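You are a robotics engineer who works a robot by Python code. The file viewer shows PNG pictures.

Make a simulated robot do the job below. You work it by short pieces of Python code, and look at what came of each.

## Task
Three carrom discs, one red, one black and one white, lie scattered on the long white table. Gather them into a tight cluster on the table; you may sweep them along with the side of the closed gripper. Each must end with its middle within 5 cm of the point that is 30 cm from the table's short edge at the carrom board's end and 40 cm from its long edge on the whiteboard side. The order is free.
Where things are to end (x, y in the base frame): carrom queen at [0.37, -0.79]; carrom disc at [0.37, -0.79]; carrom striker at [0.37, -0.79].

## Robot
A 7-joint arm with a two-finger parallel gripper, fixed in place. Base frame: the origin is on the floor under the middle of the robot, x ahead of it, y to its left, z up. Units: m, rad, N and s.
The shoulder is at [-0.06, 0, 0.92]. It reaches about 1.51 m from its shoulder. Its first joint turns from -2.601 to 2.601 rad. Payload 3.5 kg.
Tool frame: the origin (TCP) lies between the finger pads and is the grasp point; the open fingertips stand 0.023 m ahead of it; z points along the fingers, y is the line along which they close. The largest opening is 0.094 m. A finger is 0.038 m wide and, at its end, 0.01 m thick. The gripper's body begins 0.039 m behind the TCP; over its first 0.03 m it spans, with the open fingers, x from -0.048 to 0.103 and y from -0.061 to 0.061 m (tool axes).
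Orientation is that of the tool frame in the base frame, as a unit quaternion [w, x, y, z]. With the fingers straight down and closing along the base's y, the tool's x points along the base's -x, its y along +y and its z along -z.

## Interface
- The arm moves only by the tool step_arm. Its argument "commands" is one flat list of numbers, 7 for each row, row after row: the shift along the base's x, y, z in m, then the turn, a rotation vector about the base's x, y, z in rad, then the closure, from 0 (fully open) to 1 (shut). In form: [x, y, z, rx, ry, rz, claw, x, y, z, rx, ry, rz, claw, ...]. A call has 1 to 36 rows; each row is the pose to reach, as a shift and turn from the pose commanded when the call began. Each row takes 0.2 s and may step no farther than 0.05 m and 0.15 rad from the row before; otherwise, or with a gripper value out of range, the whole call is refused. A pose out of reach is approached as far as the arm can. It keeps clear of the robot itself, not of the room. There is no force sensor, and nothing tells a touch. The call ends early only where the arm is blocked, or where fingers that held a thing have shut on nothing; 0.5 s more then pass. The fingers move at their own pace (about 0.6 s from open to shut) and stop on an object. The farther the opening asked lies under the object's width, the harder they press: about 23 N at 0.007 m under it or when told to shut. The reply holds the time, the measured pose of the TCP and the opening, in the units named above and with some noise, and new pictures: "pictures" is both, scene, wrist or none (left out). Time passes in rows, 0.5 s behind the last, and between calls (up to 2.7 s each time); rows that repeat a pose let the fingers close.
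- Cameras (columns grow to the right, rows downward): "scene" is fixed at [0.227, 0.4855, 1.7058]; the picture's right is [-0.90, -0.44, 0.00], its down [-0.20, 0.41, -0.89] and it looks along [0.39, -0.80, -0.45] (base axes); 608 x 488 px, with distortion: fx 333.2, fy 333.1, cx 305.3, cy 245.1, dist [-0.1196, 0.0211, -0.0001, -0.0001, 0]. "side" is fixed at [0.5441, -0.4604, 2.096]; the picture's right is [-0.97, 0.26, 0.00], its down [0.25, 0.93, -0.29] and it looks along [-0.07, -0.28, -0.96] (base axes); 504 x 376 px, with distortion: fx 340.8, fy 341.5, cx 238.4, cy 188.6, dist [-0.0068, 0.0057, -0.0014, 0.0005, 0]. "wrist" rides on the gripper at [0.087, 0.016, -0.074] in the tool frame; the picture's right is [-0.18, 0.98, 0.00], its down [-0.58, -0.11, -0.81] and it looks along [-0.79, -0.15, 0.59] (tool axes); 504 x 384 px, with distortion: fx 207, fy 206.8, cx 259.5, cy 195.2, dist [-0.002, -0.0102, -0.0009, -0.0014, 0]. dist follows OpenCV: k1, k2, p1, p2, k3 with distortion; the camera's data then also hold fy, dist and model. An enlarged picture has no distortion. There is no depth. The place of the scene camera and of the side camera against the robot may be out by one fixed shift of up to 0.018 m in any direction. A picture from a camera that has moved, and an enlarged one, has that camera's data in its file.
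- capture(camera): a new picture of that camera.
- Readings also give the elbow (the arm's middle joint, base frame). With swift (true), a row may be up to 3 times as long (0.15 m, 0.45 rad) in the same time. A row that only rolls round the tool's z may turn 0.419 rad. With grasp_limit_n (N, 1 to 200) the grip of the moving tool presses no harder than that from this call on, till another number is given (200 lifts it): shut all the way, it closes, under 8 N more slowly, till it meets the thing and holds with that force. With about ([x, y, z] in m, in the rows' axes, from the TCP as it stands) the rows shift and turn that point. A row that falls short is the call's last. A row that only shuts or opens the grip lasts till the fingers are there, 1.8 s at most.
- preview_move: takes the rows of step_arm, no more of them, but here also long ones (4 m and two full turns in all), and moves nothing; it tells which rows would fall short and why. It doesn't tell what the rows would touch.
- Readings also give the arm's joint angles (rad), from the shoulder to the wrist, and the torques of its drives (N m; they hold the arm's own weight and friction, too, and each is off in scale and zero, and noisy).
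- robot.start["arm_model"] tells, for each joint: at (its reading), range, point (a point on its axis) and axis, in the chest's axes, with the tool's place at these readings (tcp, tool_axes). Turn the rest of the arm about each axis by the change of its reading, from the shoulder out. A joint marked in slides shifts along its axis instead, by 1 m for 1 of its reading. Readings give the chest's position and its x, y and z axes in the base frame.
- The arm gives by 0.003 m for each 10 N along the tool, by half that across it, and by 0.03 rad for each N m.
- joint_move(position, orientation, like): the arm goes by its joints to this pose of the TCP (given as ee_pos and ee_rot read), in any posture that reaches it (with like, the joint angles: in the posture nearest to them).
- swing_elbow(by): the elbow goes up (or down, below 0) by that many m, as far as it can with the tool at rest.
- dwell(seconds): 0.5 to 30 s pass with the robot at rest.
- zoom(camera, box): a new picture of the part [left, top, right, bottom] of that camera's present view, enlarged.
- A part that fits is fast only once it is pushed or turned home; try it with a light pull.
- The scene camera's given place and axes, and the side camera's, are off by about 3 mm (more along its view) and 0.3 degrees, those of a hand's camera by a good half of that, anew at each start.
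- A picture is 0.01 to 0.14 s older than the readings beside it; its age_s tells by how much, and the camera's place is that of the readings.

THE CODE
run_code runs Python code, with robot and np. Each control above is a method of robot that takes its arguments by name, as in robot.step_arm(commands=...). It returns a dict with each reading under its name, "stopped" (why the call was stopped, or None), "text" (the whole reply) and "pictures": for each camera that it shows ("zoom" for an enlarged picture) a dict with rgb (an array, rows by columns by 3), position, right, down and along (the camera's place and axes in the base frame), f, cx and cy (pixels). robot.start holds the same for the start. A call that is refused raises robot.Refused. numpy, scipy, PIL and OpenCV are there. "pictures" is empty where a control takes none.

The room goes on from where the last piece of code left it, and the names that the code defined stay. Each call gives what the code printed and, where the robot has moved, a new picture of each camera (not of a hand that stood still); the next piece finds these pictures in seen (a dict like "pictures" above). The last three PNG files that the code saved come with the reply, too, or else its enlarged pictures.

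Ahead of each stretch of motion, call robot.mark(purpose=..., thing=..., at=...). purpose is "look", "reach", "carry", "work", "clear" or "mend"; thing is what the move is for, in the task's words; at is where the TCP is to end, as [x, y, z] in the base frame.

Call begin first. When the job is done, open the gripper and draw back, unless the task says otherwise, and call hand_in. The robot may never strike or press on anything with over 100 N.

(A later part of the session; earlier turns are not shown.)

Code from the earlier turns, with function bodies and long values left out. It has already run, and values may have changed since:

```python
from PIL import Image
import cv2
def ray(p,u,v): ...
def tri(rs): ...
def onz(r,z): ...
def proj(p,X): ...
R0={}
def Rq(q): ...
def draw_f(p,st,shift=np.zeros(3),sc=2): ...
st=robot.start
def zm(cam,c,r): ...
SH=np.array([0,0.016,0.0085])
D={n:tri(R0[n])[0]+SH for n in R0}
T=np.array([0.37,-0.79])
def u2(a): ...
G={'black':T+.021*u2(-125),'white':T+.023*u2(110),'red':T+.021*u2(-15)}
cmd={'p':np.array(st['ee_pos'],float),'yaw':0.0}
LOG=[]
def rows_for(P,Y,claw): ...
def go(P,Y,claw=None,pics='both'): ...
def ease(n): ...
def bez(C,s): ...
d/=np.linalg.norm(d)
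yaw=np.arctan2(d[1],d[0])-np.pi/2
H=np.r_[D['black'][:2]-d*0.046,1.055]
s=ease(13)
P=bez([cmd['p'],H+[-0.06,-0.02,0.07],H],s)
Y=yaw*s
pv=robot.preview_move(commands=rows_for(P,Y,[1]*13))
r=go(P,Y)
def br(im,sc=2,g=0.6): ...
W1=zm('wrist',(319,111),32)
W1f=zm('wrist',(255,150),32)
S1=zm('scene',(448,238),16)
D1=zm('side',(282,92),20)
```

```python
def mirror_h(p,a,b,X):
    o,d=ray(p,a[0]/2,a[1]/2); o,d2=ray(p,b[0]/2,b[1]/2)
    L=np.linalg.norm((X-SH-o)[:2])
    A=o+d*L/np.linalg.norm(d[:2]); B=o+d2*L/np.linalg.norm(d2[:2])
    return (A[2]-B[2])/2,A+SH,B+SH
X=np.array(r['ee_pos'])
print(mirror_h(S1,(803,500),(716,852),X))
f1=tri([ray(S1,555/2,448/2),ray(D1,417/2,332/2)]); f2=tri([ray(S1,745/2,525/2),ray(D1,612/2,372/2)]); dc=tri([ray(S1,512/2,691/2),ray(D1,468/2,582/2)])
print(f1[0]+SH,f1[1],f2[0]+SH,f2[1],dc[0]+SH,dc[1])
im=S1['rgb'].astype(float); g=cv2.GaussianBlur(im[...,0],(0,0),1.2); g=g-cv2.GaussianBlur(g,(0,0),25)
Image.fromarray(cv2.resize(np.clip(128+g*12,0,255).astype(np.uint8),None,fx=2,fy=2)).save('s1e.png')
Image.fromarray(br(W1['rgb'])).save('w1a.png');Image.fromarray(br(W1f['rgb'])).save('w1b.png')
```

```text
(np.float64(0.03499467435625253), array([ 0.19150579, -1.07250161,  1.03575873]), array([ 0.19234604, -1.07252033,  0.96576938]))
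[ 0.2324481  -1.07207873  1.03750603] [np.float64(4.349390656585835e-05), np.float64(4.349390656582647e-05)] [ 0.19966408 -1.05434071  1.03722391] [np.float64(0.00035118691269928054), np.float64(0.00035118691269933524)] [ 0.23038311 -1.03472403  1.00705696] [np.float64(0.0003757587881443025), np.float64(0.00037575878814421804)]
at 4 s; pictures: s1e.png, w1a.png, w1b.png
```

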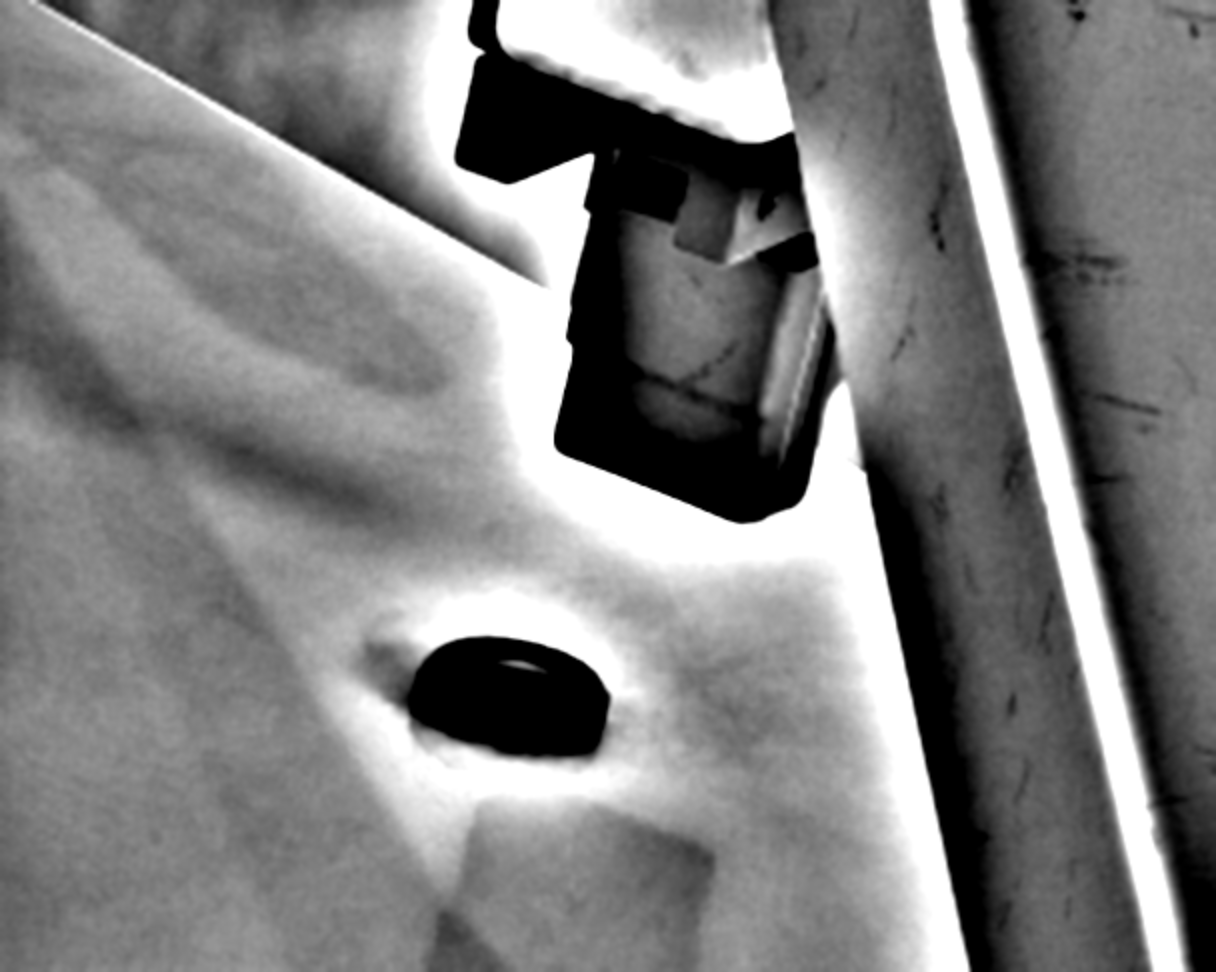

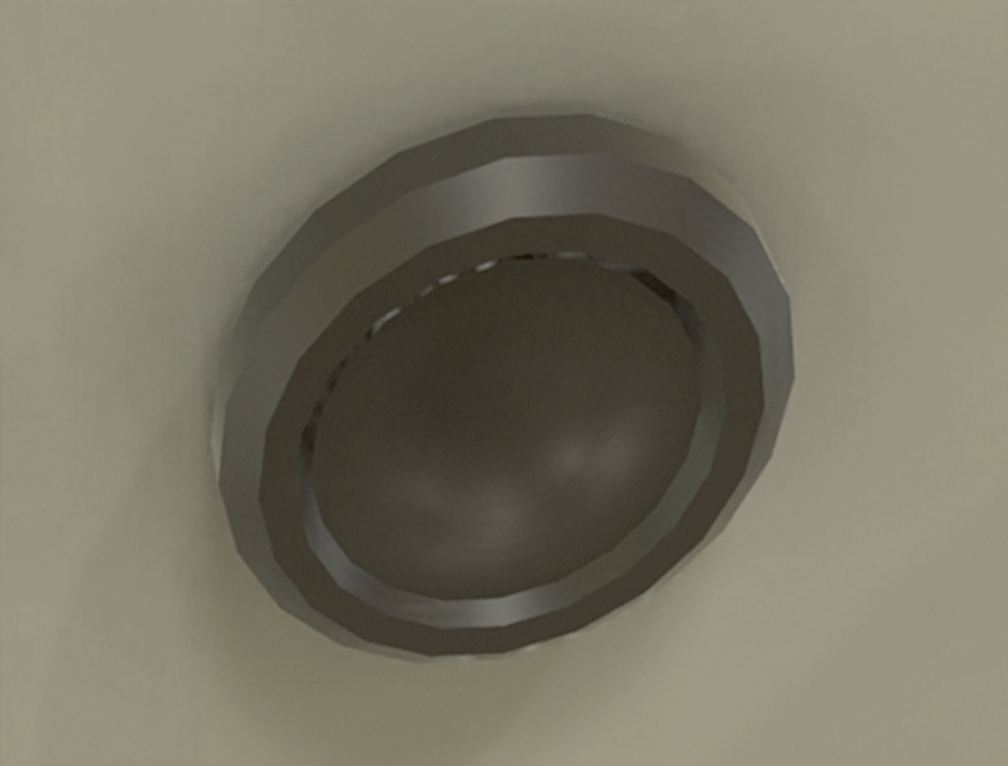

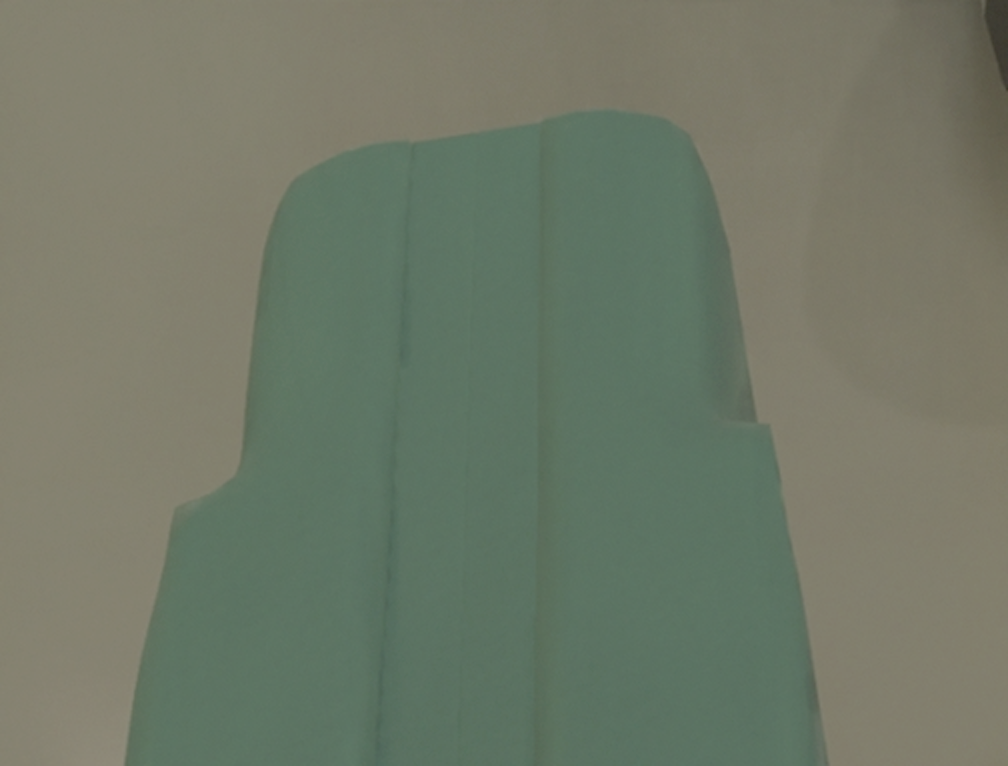

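```python
def trap(L,vmax,na=3,nd=3):
    n=1
    while True:
        k=np.arange(1,n+1); w=np.minimum(1,np.minimum(k/(na+1),(n+1-k)/(nd+1)))
        if w.sum()*vmax>=L: return np.cumsum(w)/w.sum()
        n+=1
ZP=1.023
p0=cmd['p'].copy()
al=[0,0.001,0.003,0.007,0.013,0.021,0.031,0.044]; zs=[1.048,1.037,1.028,1.024,ZP,ZP,ZP,ZP]
al+=list(0.044+0.10*trap(0.10,0.017,0,2)); zs+=[ZP]*(len(al)-len(zs))
P=[np.r_[p0[:2]+d*a,z] for a,z in zip(al,zs)]
E=G['black']-d*0.026
robot.mark(purpose='work',thing='black carrom disc',at=[float(E[0]),float(E[1]),1.026])
r=go(P,[cmd['yaw']]*len(P))
def look(n,Xg=None,tag='v'):
    X=np.array(LOG[-1][1]['ee_pos']); X[2]-=0.023
    if Xg is None: Xg=X
    M=(X+Xg)/2-SH
    a=zm('scene',proj(st['pictures']['scene'],M),16); b=zm('side',proj(st['pictures']['side'],M),20)
    w=zm('wrist',(255,140),70)
    Image.fromarray(br(a['rgb'])).save(tag+'_scene.png');Image.fromarray(br(b['rgb'])).save(tag+'_side.png');Image.fromarray(br(w['rgb'])).save(tag+'_wrist.png')
    return a,b,w
a,b,w=look('black',np.r_[cmd['p'][:2]+d*.026,1.004],'v1')
```

```text
time: 7.2
ee_pos: [0.2782, -0.9478, 1.0241]
ee_rot: [-0.002, 0.253, 0.967, 0.0]
finger_gap: 0.0003
joint angles: [1.227, 1.841, 0.222, 0.283, -0.003, -1.84, -0.717]
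joint torques: [-0.25, 35.15, 12.17, 7.07, 0.12, -0.34, -0.03]
elbow: [0.2468, -0.8557, 1.1714]
joints allow a turn about the tool's z of: [3.665, -2.269]
chest position: [-0.0603, -0.0009, 0.9189]
chest axes: [[1.0, 0.0, 0.0005], [0.0, 1.0, 0.0014], [-0.0005, -0.0014, 1.0]]
cmd {'p': array([ 0.27827951, -0.94929627,  1.023     ]), 'yaw': np.float64(-0.5110383712459743)} stopped None
at 7 s; pictures: scene, wrist, side, v1_scene.png, v1_side.png, v1_wrist.png
```

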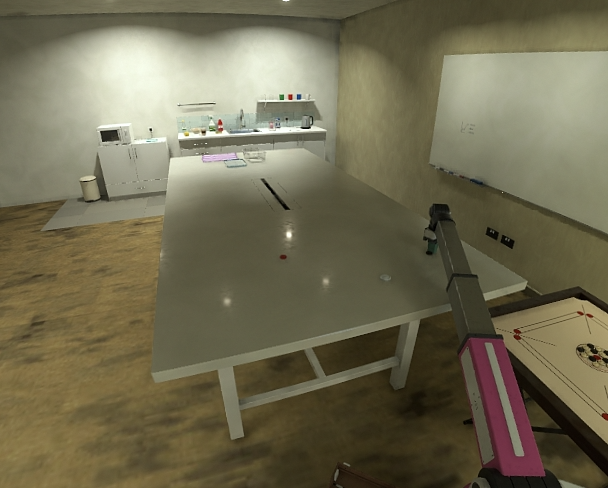

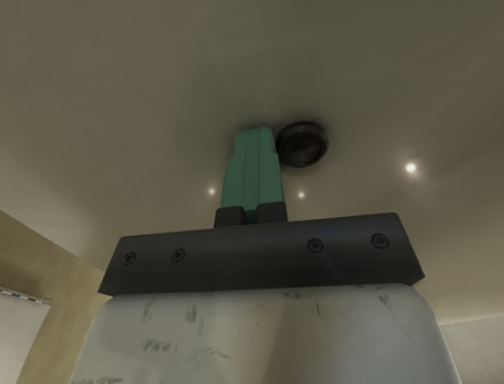

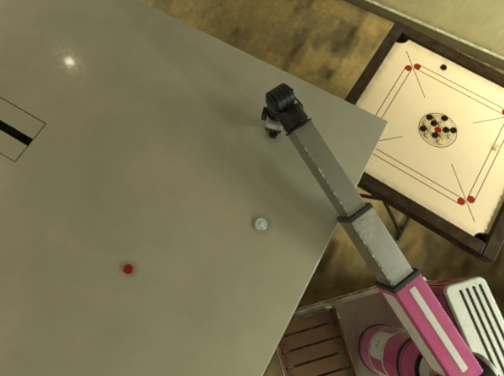

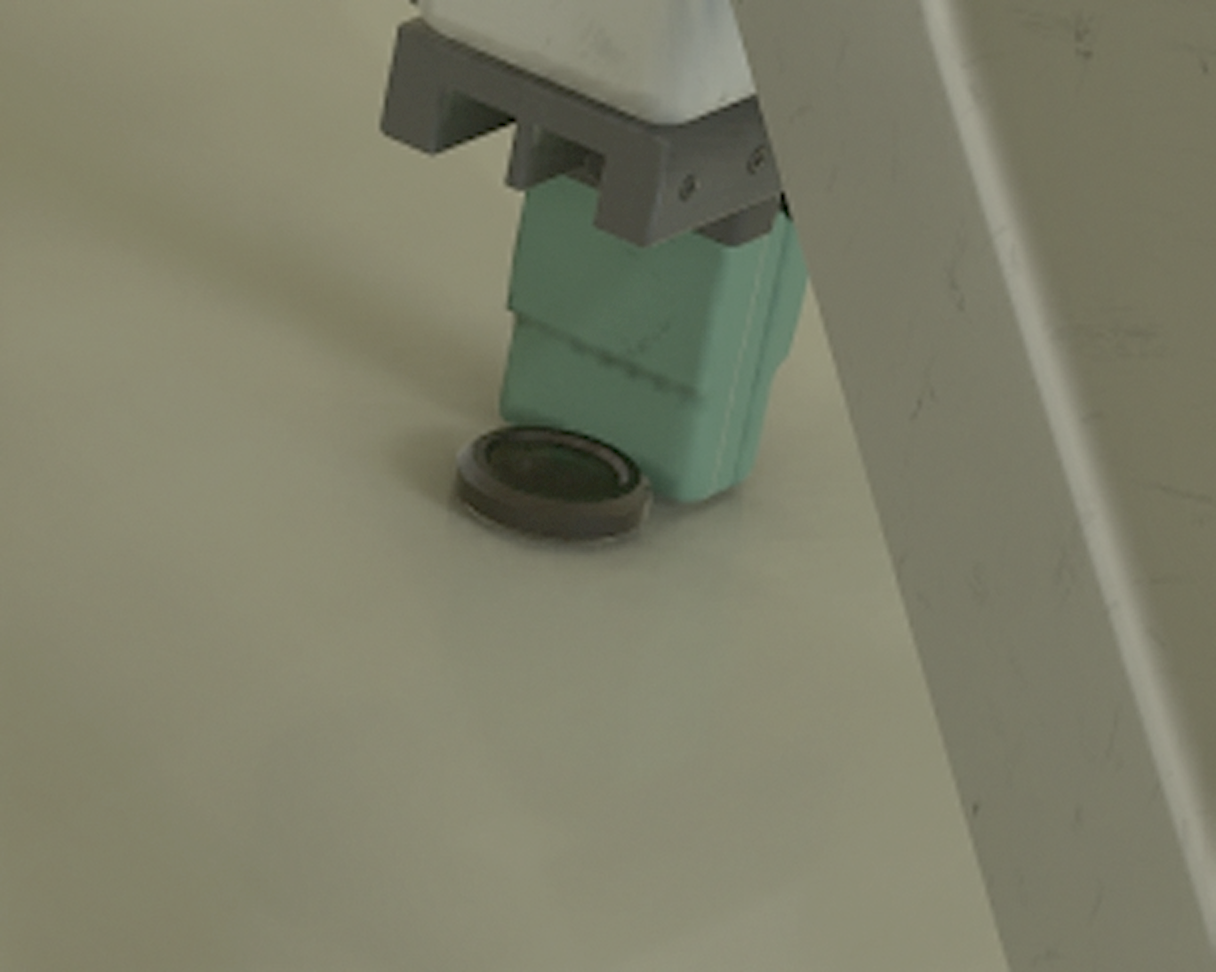

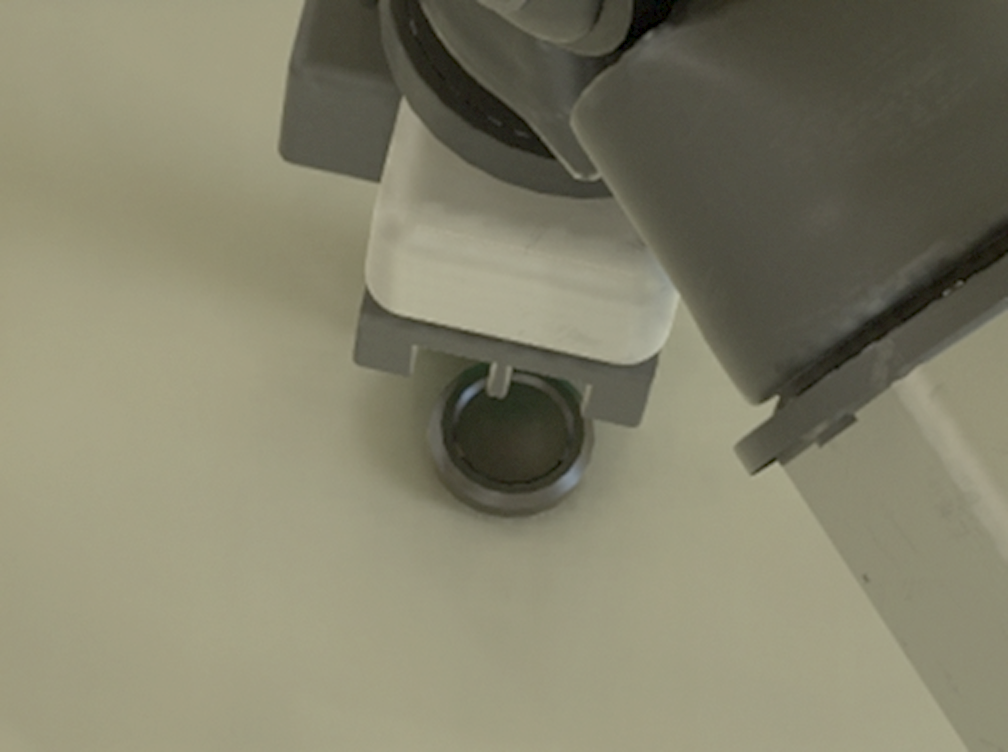

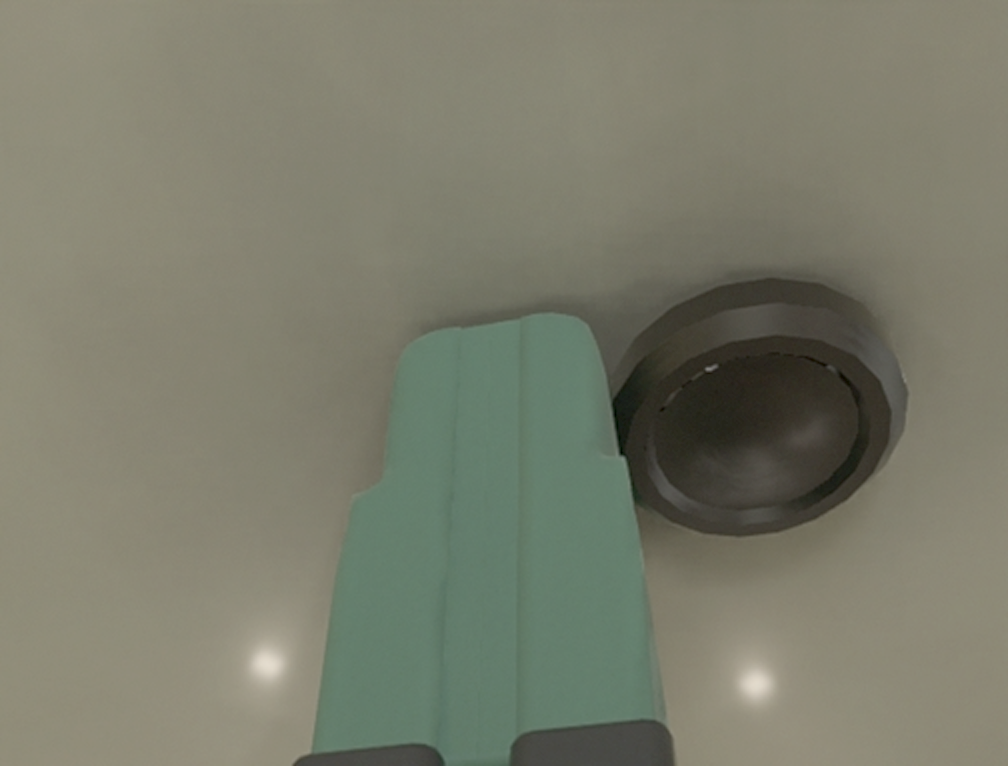

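```python
dc=tri([ray(a,554/2,483/2),ray(b,510/2,438/2)]); print(dc[0]+SH,dc[1])
print('rel',(dc[0]+SH-cmd['p'])[:2]@d,(dc[0]+SH-cmd['p'])[:2]@np.array([d[1],-d[0]]))
# finger corner height: same corner as f2, moved by the commanded xy shift
Xc=f2[0]+(cmd['p']-p0); o,dd=ray(a,686/2,505/2); A=o+dd*np.linalg.norm((Xc-o)[:2])/np.linalg.norm(dd[:2]); print(A+SH,Xc+SH)
print(w['position'],onz(ray(w,760/2,407/2),1.005), onz(ray(W1,505/2,388/2),1.005))
```

```text
[ 0.28981703 -0.92145577  1.00784008] [np.float64(0.0003280636767931076), np.float64(0.00032806367679315116)]
rel 0.029926331001461234 -0.0035528723601122095
[ 0.26952696 -0.92875548  1.00483012] [ 0.27009207 -0.92873857  1.00522391]
[ 0.2112 -0.8907  1.0979] [ 0.2860442  -0.92194524  1.005     ] [ 0.22682625 -1.03558334  1.005     ]
at 7 s; pictures: none, as the robot has not moved
```

```python
cur=np.array([0.288,-0.9217]); L=(G['black']-cur)@d
p0=cmd['p'].copy()
P=[p0+np.r_[d*L*s_,0] for s_ in trap(L,0.018,2,3)]
r=go(P,[cmd['yaw']]*len(P),pics='none')
db=d.copy()
OFF=np.array([0.001,0.002])
d=G['white']-D['white'][:2]; d/=np.linalg.norm(d)
yaw=np.arctan2(-d[1],-d[0])-np.pi/2
H=np.r_[D['white'][:2]-d*0.047-OFF,ZP+0.004]
p0=cmd['p'].copy(); s=ease(12)
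P=bez([p0,p0+np.r_[-db*0.015,0.03],p0+[0,0,0.055],H+np.r_[-d*0.01,0.045],H+np.r_[-d*0.008,0.03],H],s); Y=cmd['yaw']+(yaw-cmd['yaw'])*s
print(np.round(P,3))
pv=robot.preview_move(commands=rows_for(P,Y,[1]*len(P))); print(pv['text'])
if 'every row is in reach' in pv['text'] and r['stopped'] is None:
    robot.mark(purpose='reach',thing='white carrom striker',at=[float(v) for v in H])
    r=go(P,Y)
    a,b,w=look('white',D['white'],'v2')
```

```text
time: 9.5
ee_pos: [0.3449, -0.8306, 1.0241]
ee_rot: [-0.002, 0.253, 0.967, 0.0]
finger_gap: 0.0003
joint angles: [1.115, 1.864, 0.182, 0.241, -0.003, -1.864, -0.606]
joint torques: [0.77, 32.44, 14.46, 8.81, 0.12, -0.18, 0.18]
elbow: [0.3049, -0.7416, 1.171]
joints allow a turn about the tool's z of: [3.491, -2.269]
chest position: [-0.0602, -0.0007, 0.9189]
chest axes: [[1.0, 0.0, 0.0005], [0.0, 1.0, 0.0012], [-0.0005, -0.0012, 1.0]]
cmd {'p': array([ 0.34385725, -0.8323441 ,  1.023     ]), 'yaw': np.float64(-0.5110383712459743)} stopped None
[[ 0.343 -0.834  1.028]
 [ 0.343 -0.832  1.042]
 [ 0.351 -0.812  1.054]
 [ 0.362 -0.782  1.061]
 [ 0.375 -0.747  1.064]
 [ 0.39  -0.71   1.066]
 [ 0.404 -0.672  1.065]
 [ 0.417 -0.637  1.062]
 [ 0.429 -0.607  1.056]
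 [ 0.437 -0.587  1.046]
 [ 0.438 -0.583  1.032]
 [ 0.437 -0.584  1.027]]
would fall short: row 3, 4, 5, 6, 7, 8, 9, 10, 11, 12 (row 3: the arm would meet the robot's body; short by 0.003 m and 0.0 rad; no clear posture reaches the last pose from here; it does with the tool turned by [-0.244, 0.105, 0.0] rad about the base axes)
at 10 s; pictures: scene, wrist, side
```

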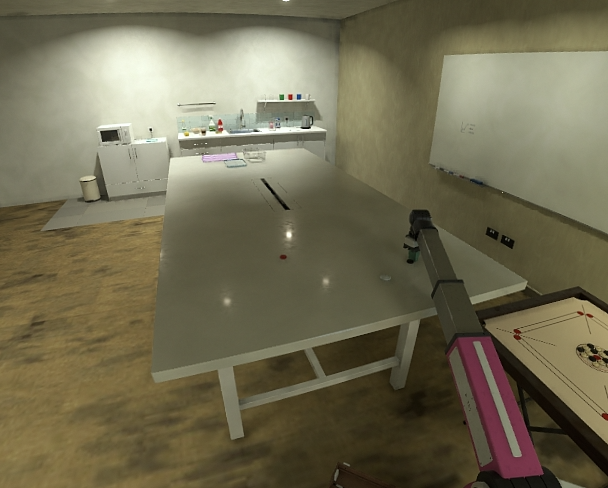

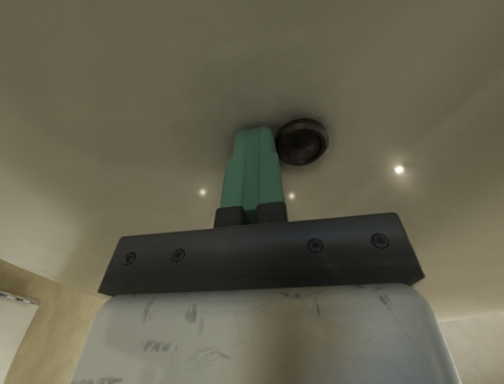

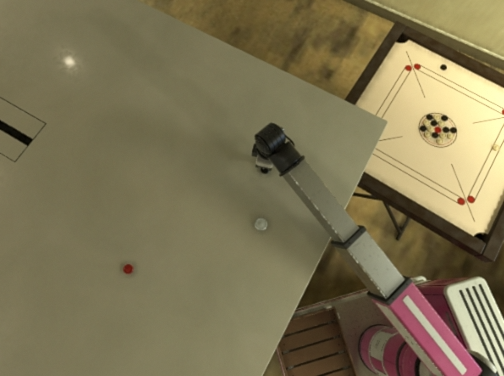

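```python
dr=G['red']-D['red'][:2]; dr/=np.linalg.norm(dr); dw=d.copy()
keys={'w_hop':np.array([0.42,-0.62,1.05]),'w0':np.r_[D['white'][:2]-dw*0.055,ZP],'w1':np.r_[G['white']-dw*0.035,1.045],'r0':np.r_[D['red'][:2]-dr*0.05,1.05],'r1':np.r_[G['red']-dr*0.03,ZP],'r1up':np.r_[G['red']-dr*0.05,1.10]}
for k,X in keys.items():
    out=[]
    for yd in (-157,-135,-112,-90,-67,-45,-22,-10,0,10,23,45,68,90,113):
        mid=np.array([0.36,-0.98,1.02])
        pv=robot.preview_move(commands=rows_for([mid,mid,X],[cmd['yaw'],np.radians(yd),np.radians(yd)],[1]*3))
        tx=pv['text']
        out.append(f"{yd}:{'ok' if 'every row' in tx else tx[18:tx.find('(')]}")
    print(k,out)
```

```text
w_hop ['-157:ok', '-135:ok', '-112:ok', '-90:ok', '-67:row 3 ', '-45:row 3 ', '-22:row 3 ', '-10:ok', '0:ok', '10:ok', '23:ok', '45:ok', '68:ok', '90:ok', '113:row 2, 3 ']
w0 ['-157:ok', '-135:ok', '-112:ok', '-90:ok', '-67:ok', '-45:row 3 ', '-22:row 3 ', '-10:ok', '0:ok', '10:ok', '23:ok', '45:ok', '68:ok', '90:ok', '113:row 2, 3 ']
w1 ['-157:ok', '-135:ok', '-112:ok', '-90:ok', '-67:row 3 ', '-45:row 3 ', '-22:ok', '-10:ok', '0:ok', '10:ok', '23:ok', '45:ok', '68:ok', '90:ok', '113:row 2, 3 ']
r0 ['-157:ok', '-135:ok', '-112:ok', '-90:ok', '-67:ok', '-45:ok', '-22:ok', '-10:ok', '0:ok', '10:ok', '23:ok', '45:ok', '68:ok', '90:ok', '113:row 2, 3 ']
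r1 ['-157:ok', '-135:ok', '-112:ok', '-90:ok', '-67:ok', '-45:ok', '-22:ok', '-10:ok', '0:ok', '10:ok', '23:ok', '45:ok', '68:ok', '90:ok', '113:row 2, 3 ']
r1up ['-157:ok', '-135:ok', '-112:ok', '-90:ok', '-67:row 3 ', '-45:row 3 ', '-22:row 3 ', '-10:ok', '0:ok', '10:ok', '23:ok', '45:ok', '68:ok', '90:ok', '113:row 2, 3 ']
at 10 s; pictures: scene, wrist, side
```

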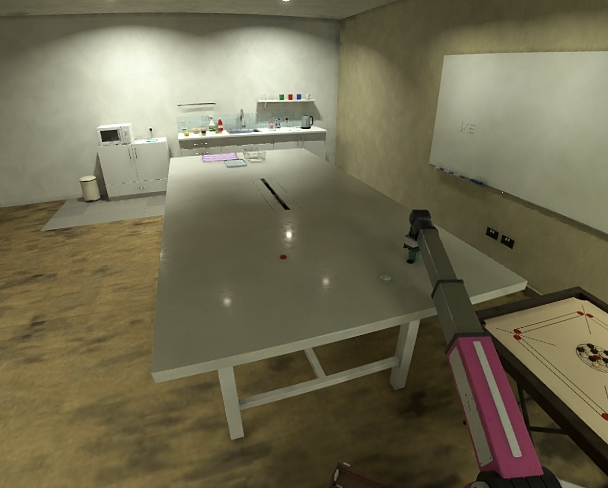

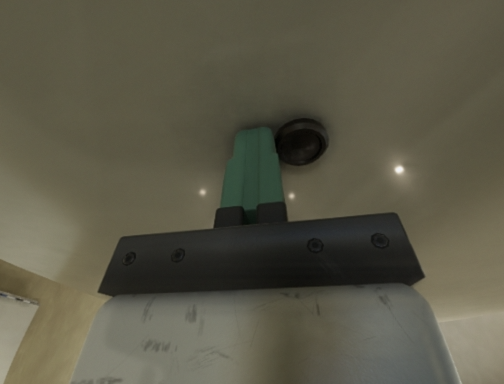

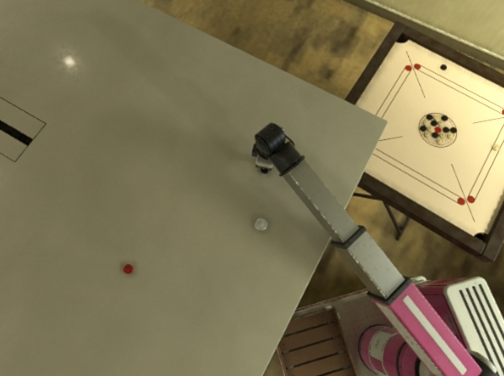

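```python
G['white']=np.array([0.369,-0.769]); G['red']=np.array([0.391,-0.802])
def arc(Ds,Ge,y0,gap,lead,vmax):
    ch=Ge-Ds; yc=np.arctan2(-ch[1],-ch[0])-np.pi/2; y1=2*yc-y0
    h=(y1-y0)/2; L=np.linalg.norm(ch)*(h/np.sin(h) if abs(h)>1e-6 else 1)
    P=[];Y=[]
    for s_ in np.r_[-lead, -lead*0.8,-lead*0.45,0, L*trap(L,vmax,1,3)]:
        y=y0+(y1-y0)*max(s_,0)/L; ym=(y+y0)/2; hh=(y-y0)/2
        c=Ds+np.array([np.sin(ym),-np.cos(ym)])*s_*(np.sin(hh)/hh if abs(hh)>1e-6 else 1)
        P.append(np.r_[c-np.array([np.sin(y),-np.cos(y)])*gap-OFF,ZP]);Y.append(y)
    return np.array(P),np.array(Y)
OFF=np.array([0.001,0.003])
Pw,Yw=arc(D['white'][:2],G['white'],np.radians(-10),0.0307,0.018,0.017)
H=Pw[0]+[0,0,0.003]; p0=cmd['p'].copy(); s=ease(12)
P=bez([p0,p0+np.r_[-db*0.012,0.025],p0+[0,0,0.03],H+np.r_[-dw*0.005,0.025],H+np.r_[-dw*0.008,0.022],H],s)
Y=cmd['yaw']+(Yw[0]-cmd['yaw'])*np.r_[0,ease(6),np.ones(5)]
print(np.round(np.c_[P,np.degrees(Y)],3)); print(np.round(np.c_[Pw,np.degrees(Yw)],3))
pv=robot.preview_move(commands=rows_for([*P,*Pw[1:]],[*Y,*Yw[1:]],[1]*36)); print(pv['text'])
```

```text
[[  0.343  -0.834   1.028 -29.28 ]
 [  0.345  -0.827   1.039 -27.989]
 [  0.352  -0.806   1.044 -24.46 ]
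 [  0.362  -0.777   1.047 -19.64 ]
 [  0.373  -0.744   1.049 -14.82 ]
 [  0.385  -0.708   1.049 -11.292]
 [  0.398  -0.672   1.049 -10.   ]
 [  0.409  -0.638   1.047 -10.   ]
 [  0.419  -0.609   1.045 -10.   ]
 [  0.426  -0.588   1.041 -10.   ]
 [  0.429  -0.579   1.031 -10.   ]
 [  0.428  -0.58    1.026 -10.   ]]
[[  0.428  -0.58    1.023 -10.   ]
 [  0.427  -0.584   1.023 -10.   ]
 [  0.426  -0.59    1.023 -10.   ]
 [  0.425  -0.598   1.023 -10.   ]
 [  0.424  -0.606   1.023 -10.977]
 [  0.422  -0.621   1.023 -12.93 ]
 [  0.419  -0.636   1.023 -14.883]
 [  0.416  -0.651   1.023 -16.836]
 [  0.412  -0.666   1.023 -18.789]
 [  0.408  -0.681   1.023 -20.742]
 [  0.403  -0.696   1.023 -22.695]
 [  0.398  -0.71    1.023 -24.649]
 [  0.393  -0.724   1.023 -26.602]
 [  0.388  -0.735   1.023 -28.067]
 [  0.385  -0.742   1.023 -29.043]
 [  0.383  -0.745   1.023 -29.531]]
would fall short: row 20, 21, 22, 23, 24, 25, 26, 27 (row 20: the arm would meet the robot's body; short by 0.005 m and 0.017 rad; another posture of the arm reaches the last pose)
at 10 s; pictures: scene, wrist, side
```

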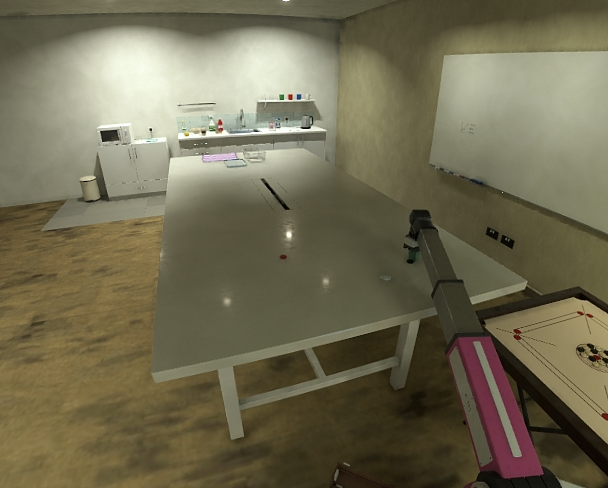

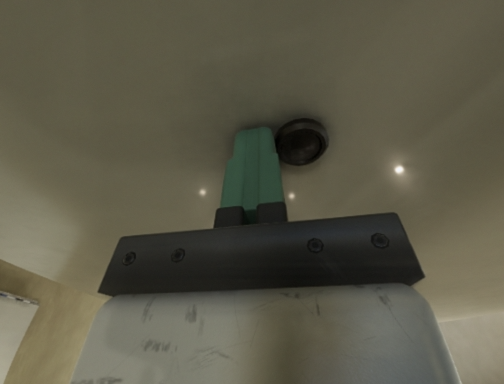

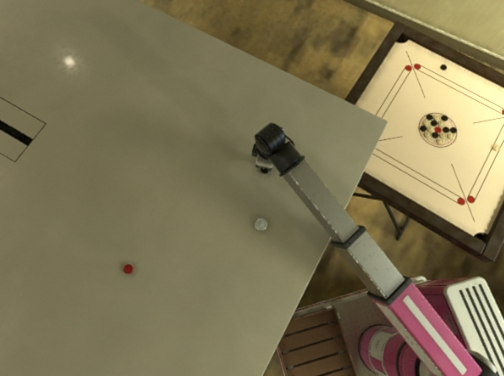

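```python
for gw,y0 in (((0.378,-0.773),-11),((0.380,-0.775),-10),((0.382,-0.777),-10)):
    Pw,Yw=arc(D['white'][:2],np.array(gw),np.radians(y0),0.0307,0.018,0.017)
    H=Pw[0]+[0,0,0.003]
    P=bez([p0,p0+np.r_[-db*0.012,0.025],p0+[0,0,0.03],H+np.r_[-dw*0.005,0.025],H+np.r_[-dw*0.008,0.022],H],s)
    Y=cmd['yaw']+(Yw[0]-cmd['yaw'])*np.r_[0,ease(6),np.ones(5)]
    for m in (0,1.5,3):
        pv=robot.preview_move(commands=rows_for([*P,*Pw[1:]],np.r_[Y,Yw[1:]]-np.radians(m),[1]*36)); print(gw,y0,np.degrees(Yw[-1]).round(1),m,pv['text'][:110])
```

```text
(0.378, -0.773) -11 -21.2 0 every row is in reach
(0.378, -0.773) -11 -21.2 1.5 would fall short: row 10, 11, 12, 13 (row 10: the arm would meet the robot's body; short by 0.007 m and 0.0 ra
(0.378, -0.773) -11 -21.2 3 would fall short: row 9, 10, 11, 12, 13, 14, 15, 16, 17, 18, 19, 20, 21, 22, 23, 24, 25, 26, 27 (row 9: the ar
(0.38, -0.775) -10 -20.4 0 every row is in reach
(0.38, -0.775) -10 -20.4 1.5 every row is in reach
(0.38, -0.775) -10 -20.4 3 would fall short: row 10, 11, 12, 13, 14 (row 10: the arm would meet the robot's body; short by 0.014 m and 0.
(0.382, -0.777) -10 -18.6 0 every row is in reach
(0.382, -0.777) -10 -18.6 1.5 every row is in reach
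(0.382, -0.777) -10 -18.6 3 would fall short: row 10, 11, 12, 13, 14 (row 10: the arm would meet the robot's body; short by 0.014 m and 0.
at 10 s; pictures: scene, wrist, side
```

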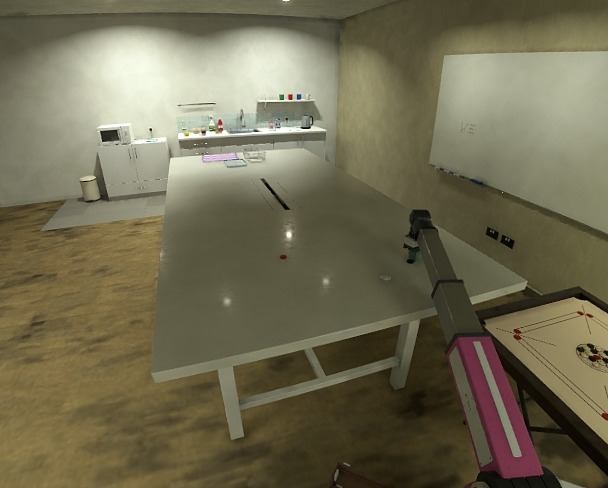

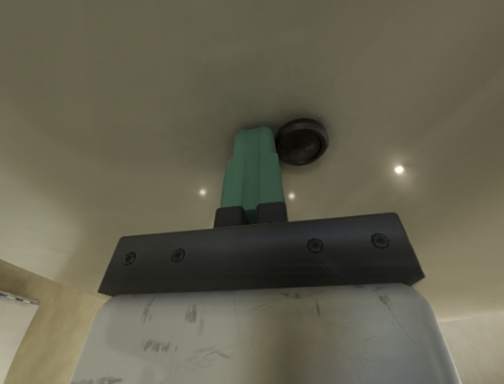

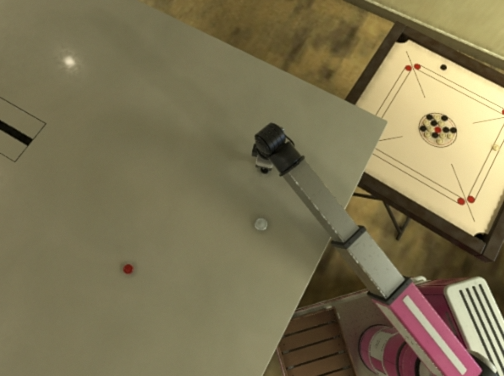

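```python
G['white']=np.array([0.378,-0.773])
Pw,Yw=arc(D['white'][:2],G['white'],np.radians(-10),0.0307,0.018,0.017)
H=Pw[0]+[0,0,0.002]; s=ease(13)
P=bez([p0,p0+np.r_[-db*0.018,0.026],p0+np.r_[-db*0.006,0.03],H+np.r_[-dw*0.005,0.026],H+np.r_[-dw*0.008,0.023],H],s)
Y=cmd['yaw']+(Yw[0]-cmd['yaw'])*np.r_[0,ease(6),np.ones(6)]
print(np.round(P[:3],4))
pv=robot.preview_move(commands=rows_for([*P,*Pw[1:]],np.r_[Y,Yw[1:]],[1]*36)); print(pv['text'])
if 'every row is in reach' in pv['text']:
    robot.mark(purpose='reach',thing='white carrom striker',at=[float(v) for v in H])
    r=go(P,Y)
    a,b,w=look('white',D['white'],'v2')
```

```text
[[ 0.3427 -0.8344  1.0266]
 [ 0.3422 -0.8327  1.0378]
 [ 0.3482 -0.8143  1.0439]]
every row is in reach
time: 12.9
ee_pos: [0.4293, -0.5778, 1.027]
ee_rot: [-0.001, 0.091, 0.996, -0.001]
finger_gap: 0.0003
joint angles: [0.867, 1.925, 0.106, 0.161, -0.003, -1.925, -0.689]
joint torques: [-0.09, 26.23, 15.85, 9.52, 0.19, -0.24, -0.02]
elbow: [0.3699, -0.5043, 1.1643]
joints allow a turn about the tool's z of: [0.0, -2.269]
chest position: [-0.0607, -0.0014, 0.9186]
chest axes: [[1.0, 0.0, 0.0004], [0.0, 1.0, 0.0008], [-0.0004, -0.0008, 1.0]]
cmd {'p': array([ 0.4280494 , -0.58046582,  1.025     ]), 'yaw': np.float64(-0.17453292519943298)} stopped None
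at 13 s; pictures: scene, wrist, side, v2_scene.png, v2_side.png, v2_wrist.png
```

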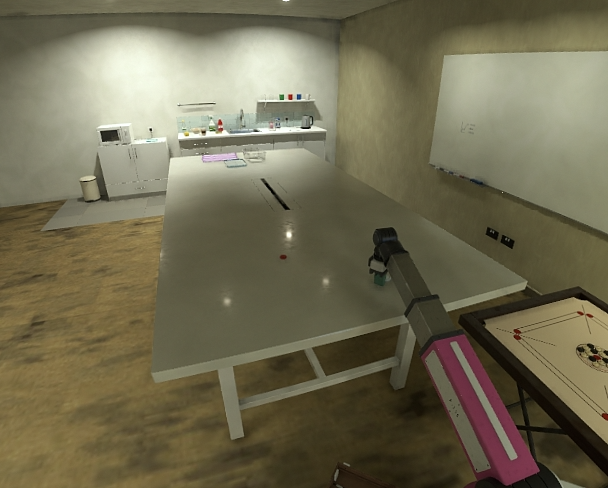

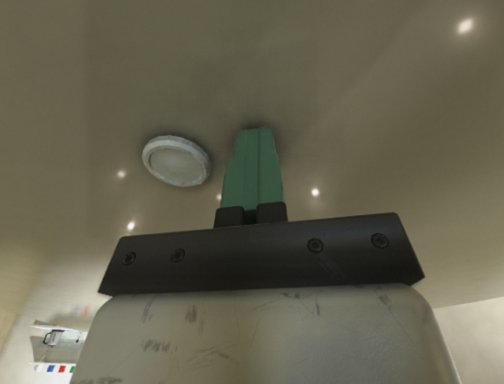

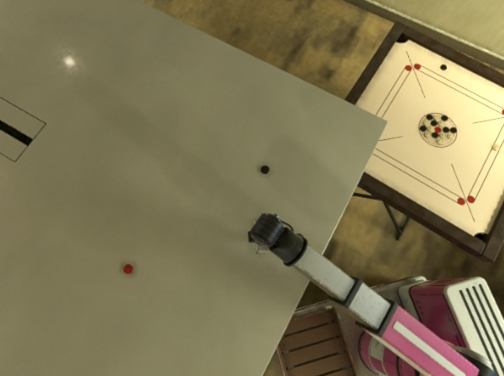

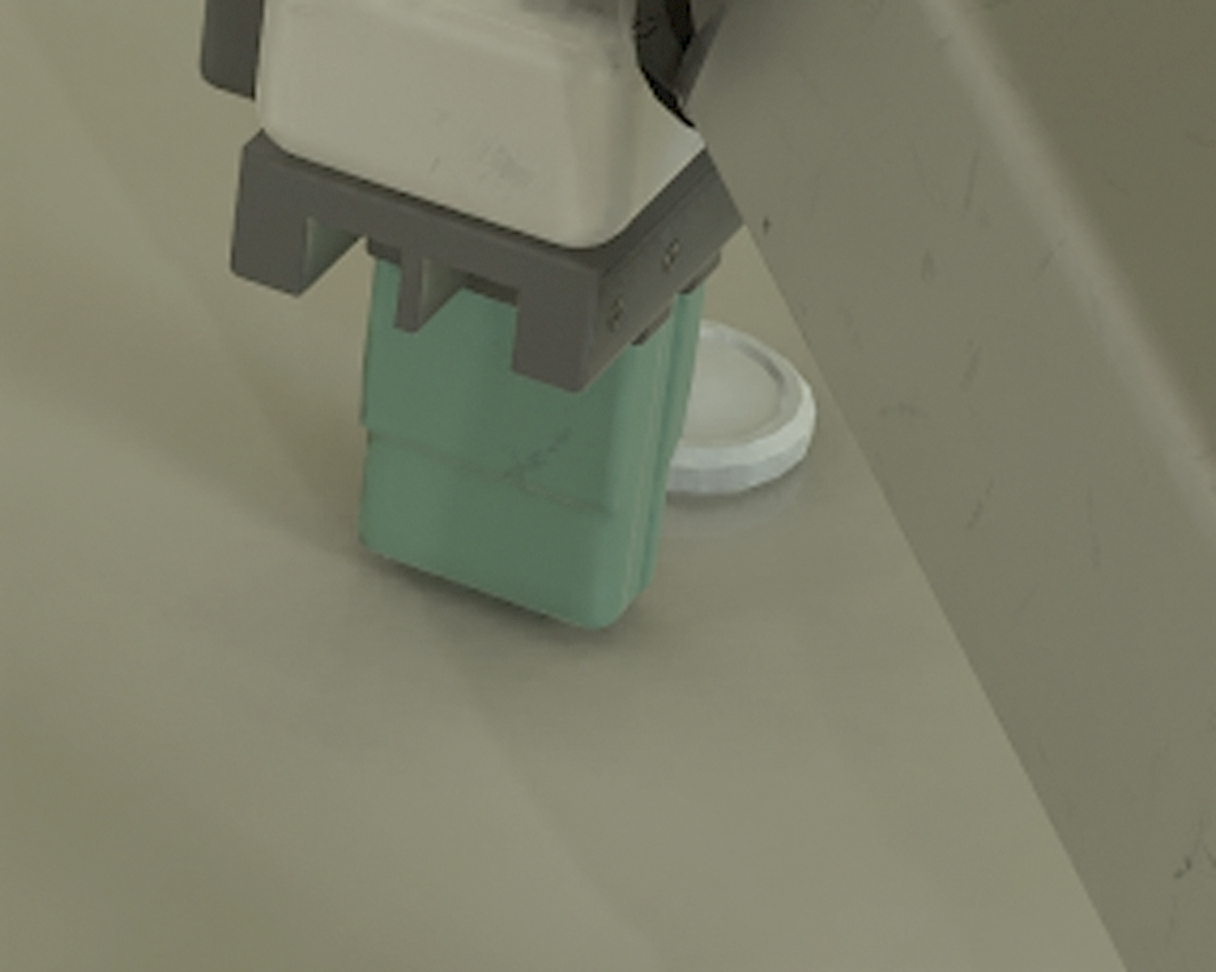

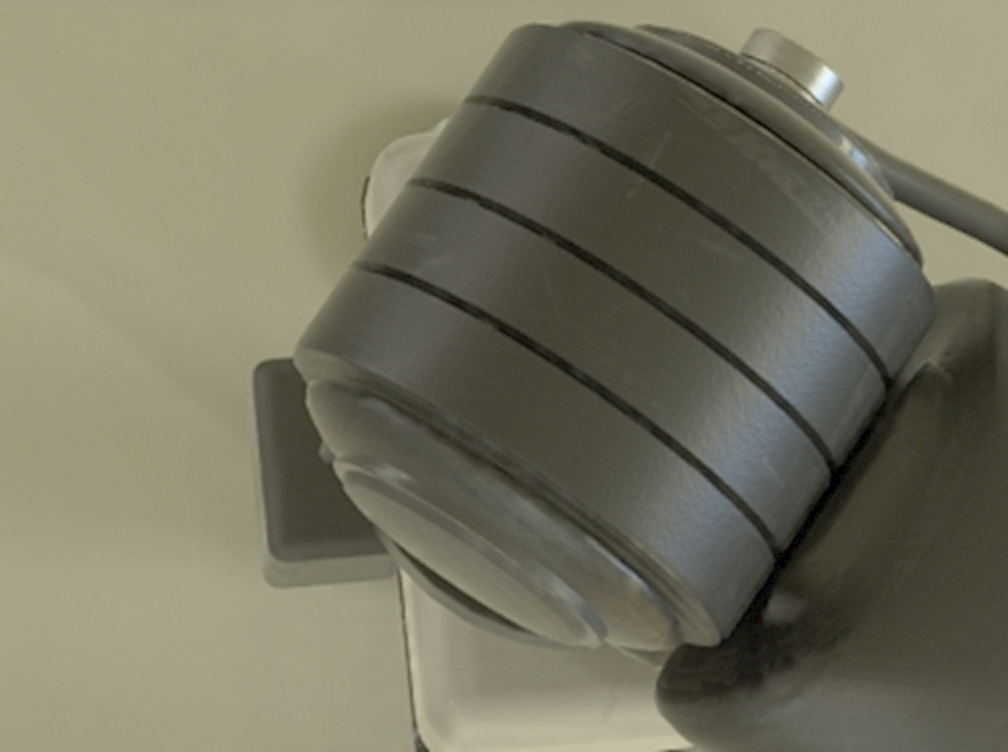

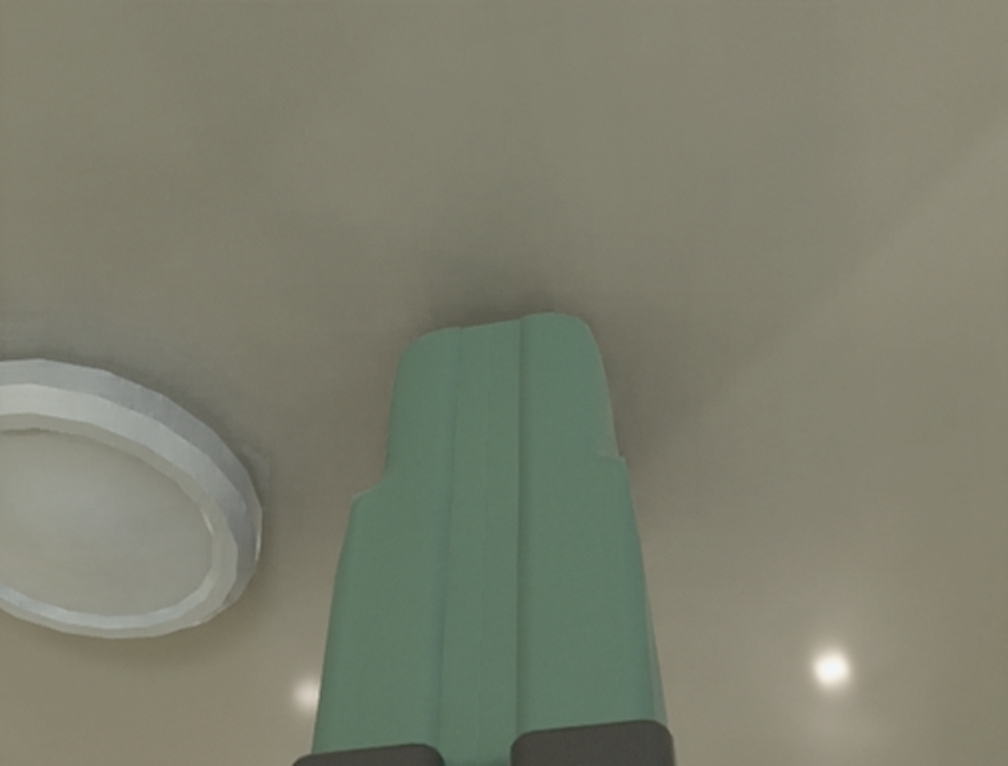

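```python
def side_disc(n,Xg,zc=1.0085):
    p=zm('side',proj(st['pictures']['side'],np.r_[Xg[:2],zc]-SH),24); im=p['rgb'].astype(int)
    R_,G_,B_=im[...,0],im[...,1],im[...,2]; bg=np.median(im.reshape(-1,3),0)
    m={'black':G_<bg[1]*0.62,'red':R_>G_*1.4+5,'white':B_>bg[2]+22}[n].astype(np.uint8)
    m=cv2.morphologyEx(m,cv2.MORPH_CLOSE,np.ones((5,5),np.uint8))
    cs_,_=cv2.findContours(m,cv2.RETR_EXTERNAL,cv2.CHAIN_APPROX_NONE); c=cv2.convexHull(max(cs_,key=cv2.contourArea))
    M=cv2.moments(c); u,v=M['m10']/M['m00'],M['m01']/M['m00']
    X=onz(ray(p,u,v),zc-SH[2]); dia=2*np.sqrt(M['m00']/np.pi)/p['f']*((X-p['position'])@p['along'])
    return X+SH,dia,p
Xb,dia,p=side_disc('black',G['black']); print('black',Xb,dia)
Xw=onz(ray(seen['wrist'],177,162),1.005); print('white',Xw,Rq(r['ee_rot']).T@(Xw-r['ee_pos']))
Image.fromarray(br(p['rgb'],1)).save('bk.png')
```

```text
black [ 0.35657563 -0.80250808  1.0085    ] 0.03317130223391016
white [ 0.41604276 -0.62938316  1.005     ] [ 0.00365002 -0.0530836   0.02212206]
at 13 s; pictures: bk.png
```

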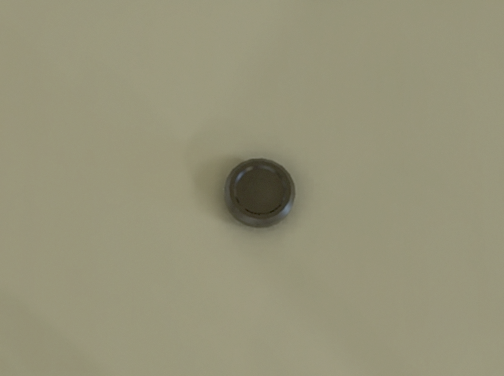

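```python
G['white']=np.array([0.374,-0.771])
Pw,Yw=arc(np.array([0.4165,-0.627]),G['white'],np.radians(-10),0.0315,0.018,0.017)
Pw[1]+=[0.002,0,0.0005]
pv=robot.preview_move(commands=rows_for(Pw[1:],Yw[1:],[1]*36)); print(pv['text'])
if 'every row is in reach' in pv['text']:
    robot.mark(purpose='work',thing='white carrom striker',at=[float(v) for v in Pw[-1]])
    r=go(Pw[1:],Yw[1:])
    w=zm('wrist',(200,140),80); Image.fromarray(br(w['rgb'])).save('v3.png')
```

```text
every row is in reach
time: 16.0
ee_pos: [0.386, -0.7445, 1.0248]
ee_rot: [0.001, 0.196, 0.981, -0.002]
finger_gap: 0.0003
joint angles: [1.03, 1.881, 0.159, 0.211, -0.003, -1.878, -0.634]
joint torques: [0.37, 31.28, 13.73, 8.35, -0.02, -0.18, 0.12]
elbow: [0.3368, -0.6599, 1.1682]
joints allow a turn about the tool's z of: [3.491, -2.269]
chest position: [-0.0607, -0.0017, 0.9186]
chest axes: [[1.0, 0.0, 0.0004], [0.0, 1.0, 0.0011], [-0.0004, -0.0011, 1.0]]
cmd {'p': array([ 0.3852507 , -0.74497983,  1.023     ]), 'yaw': np.float64(-0.3994493036696547)} stopped None
at 16 s; pictures: scene, wrist, side, v3.png
```

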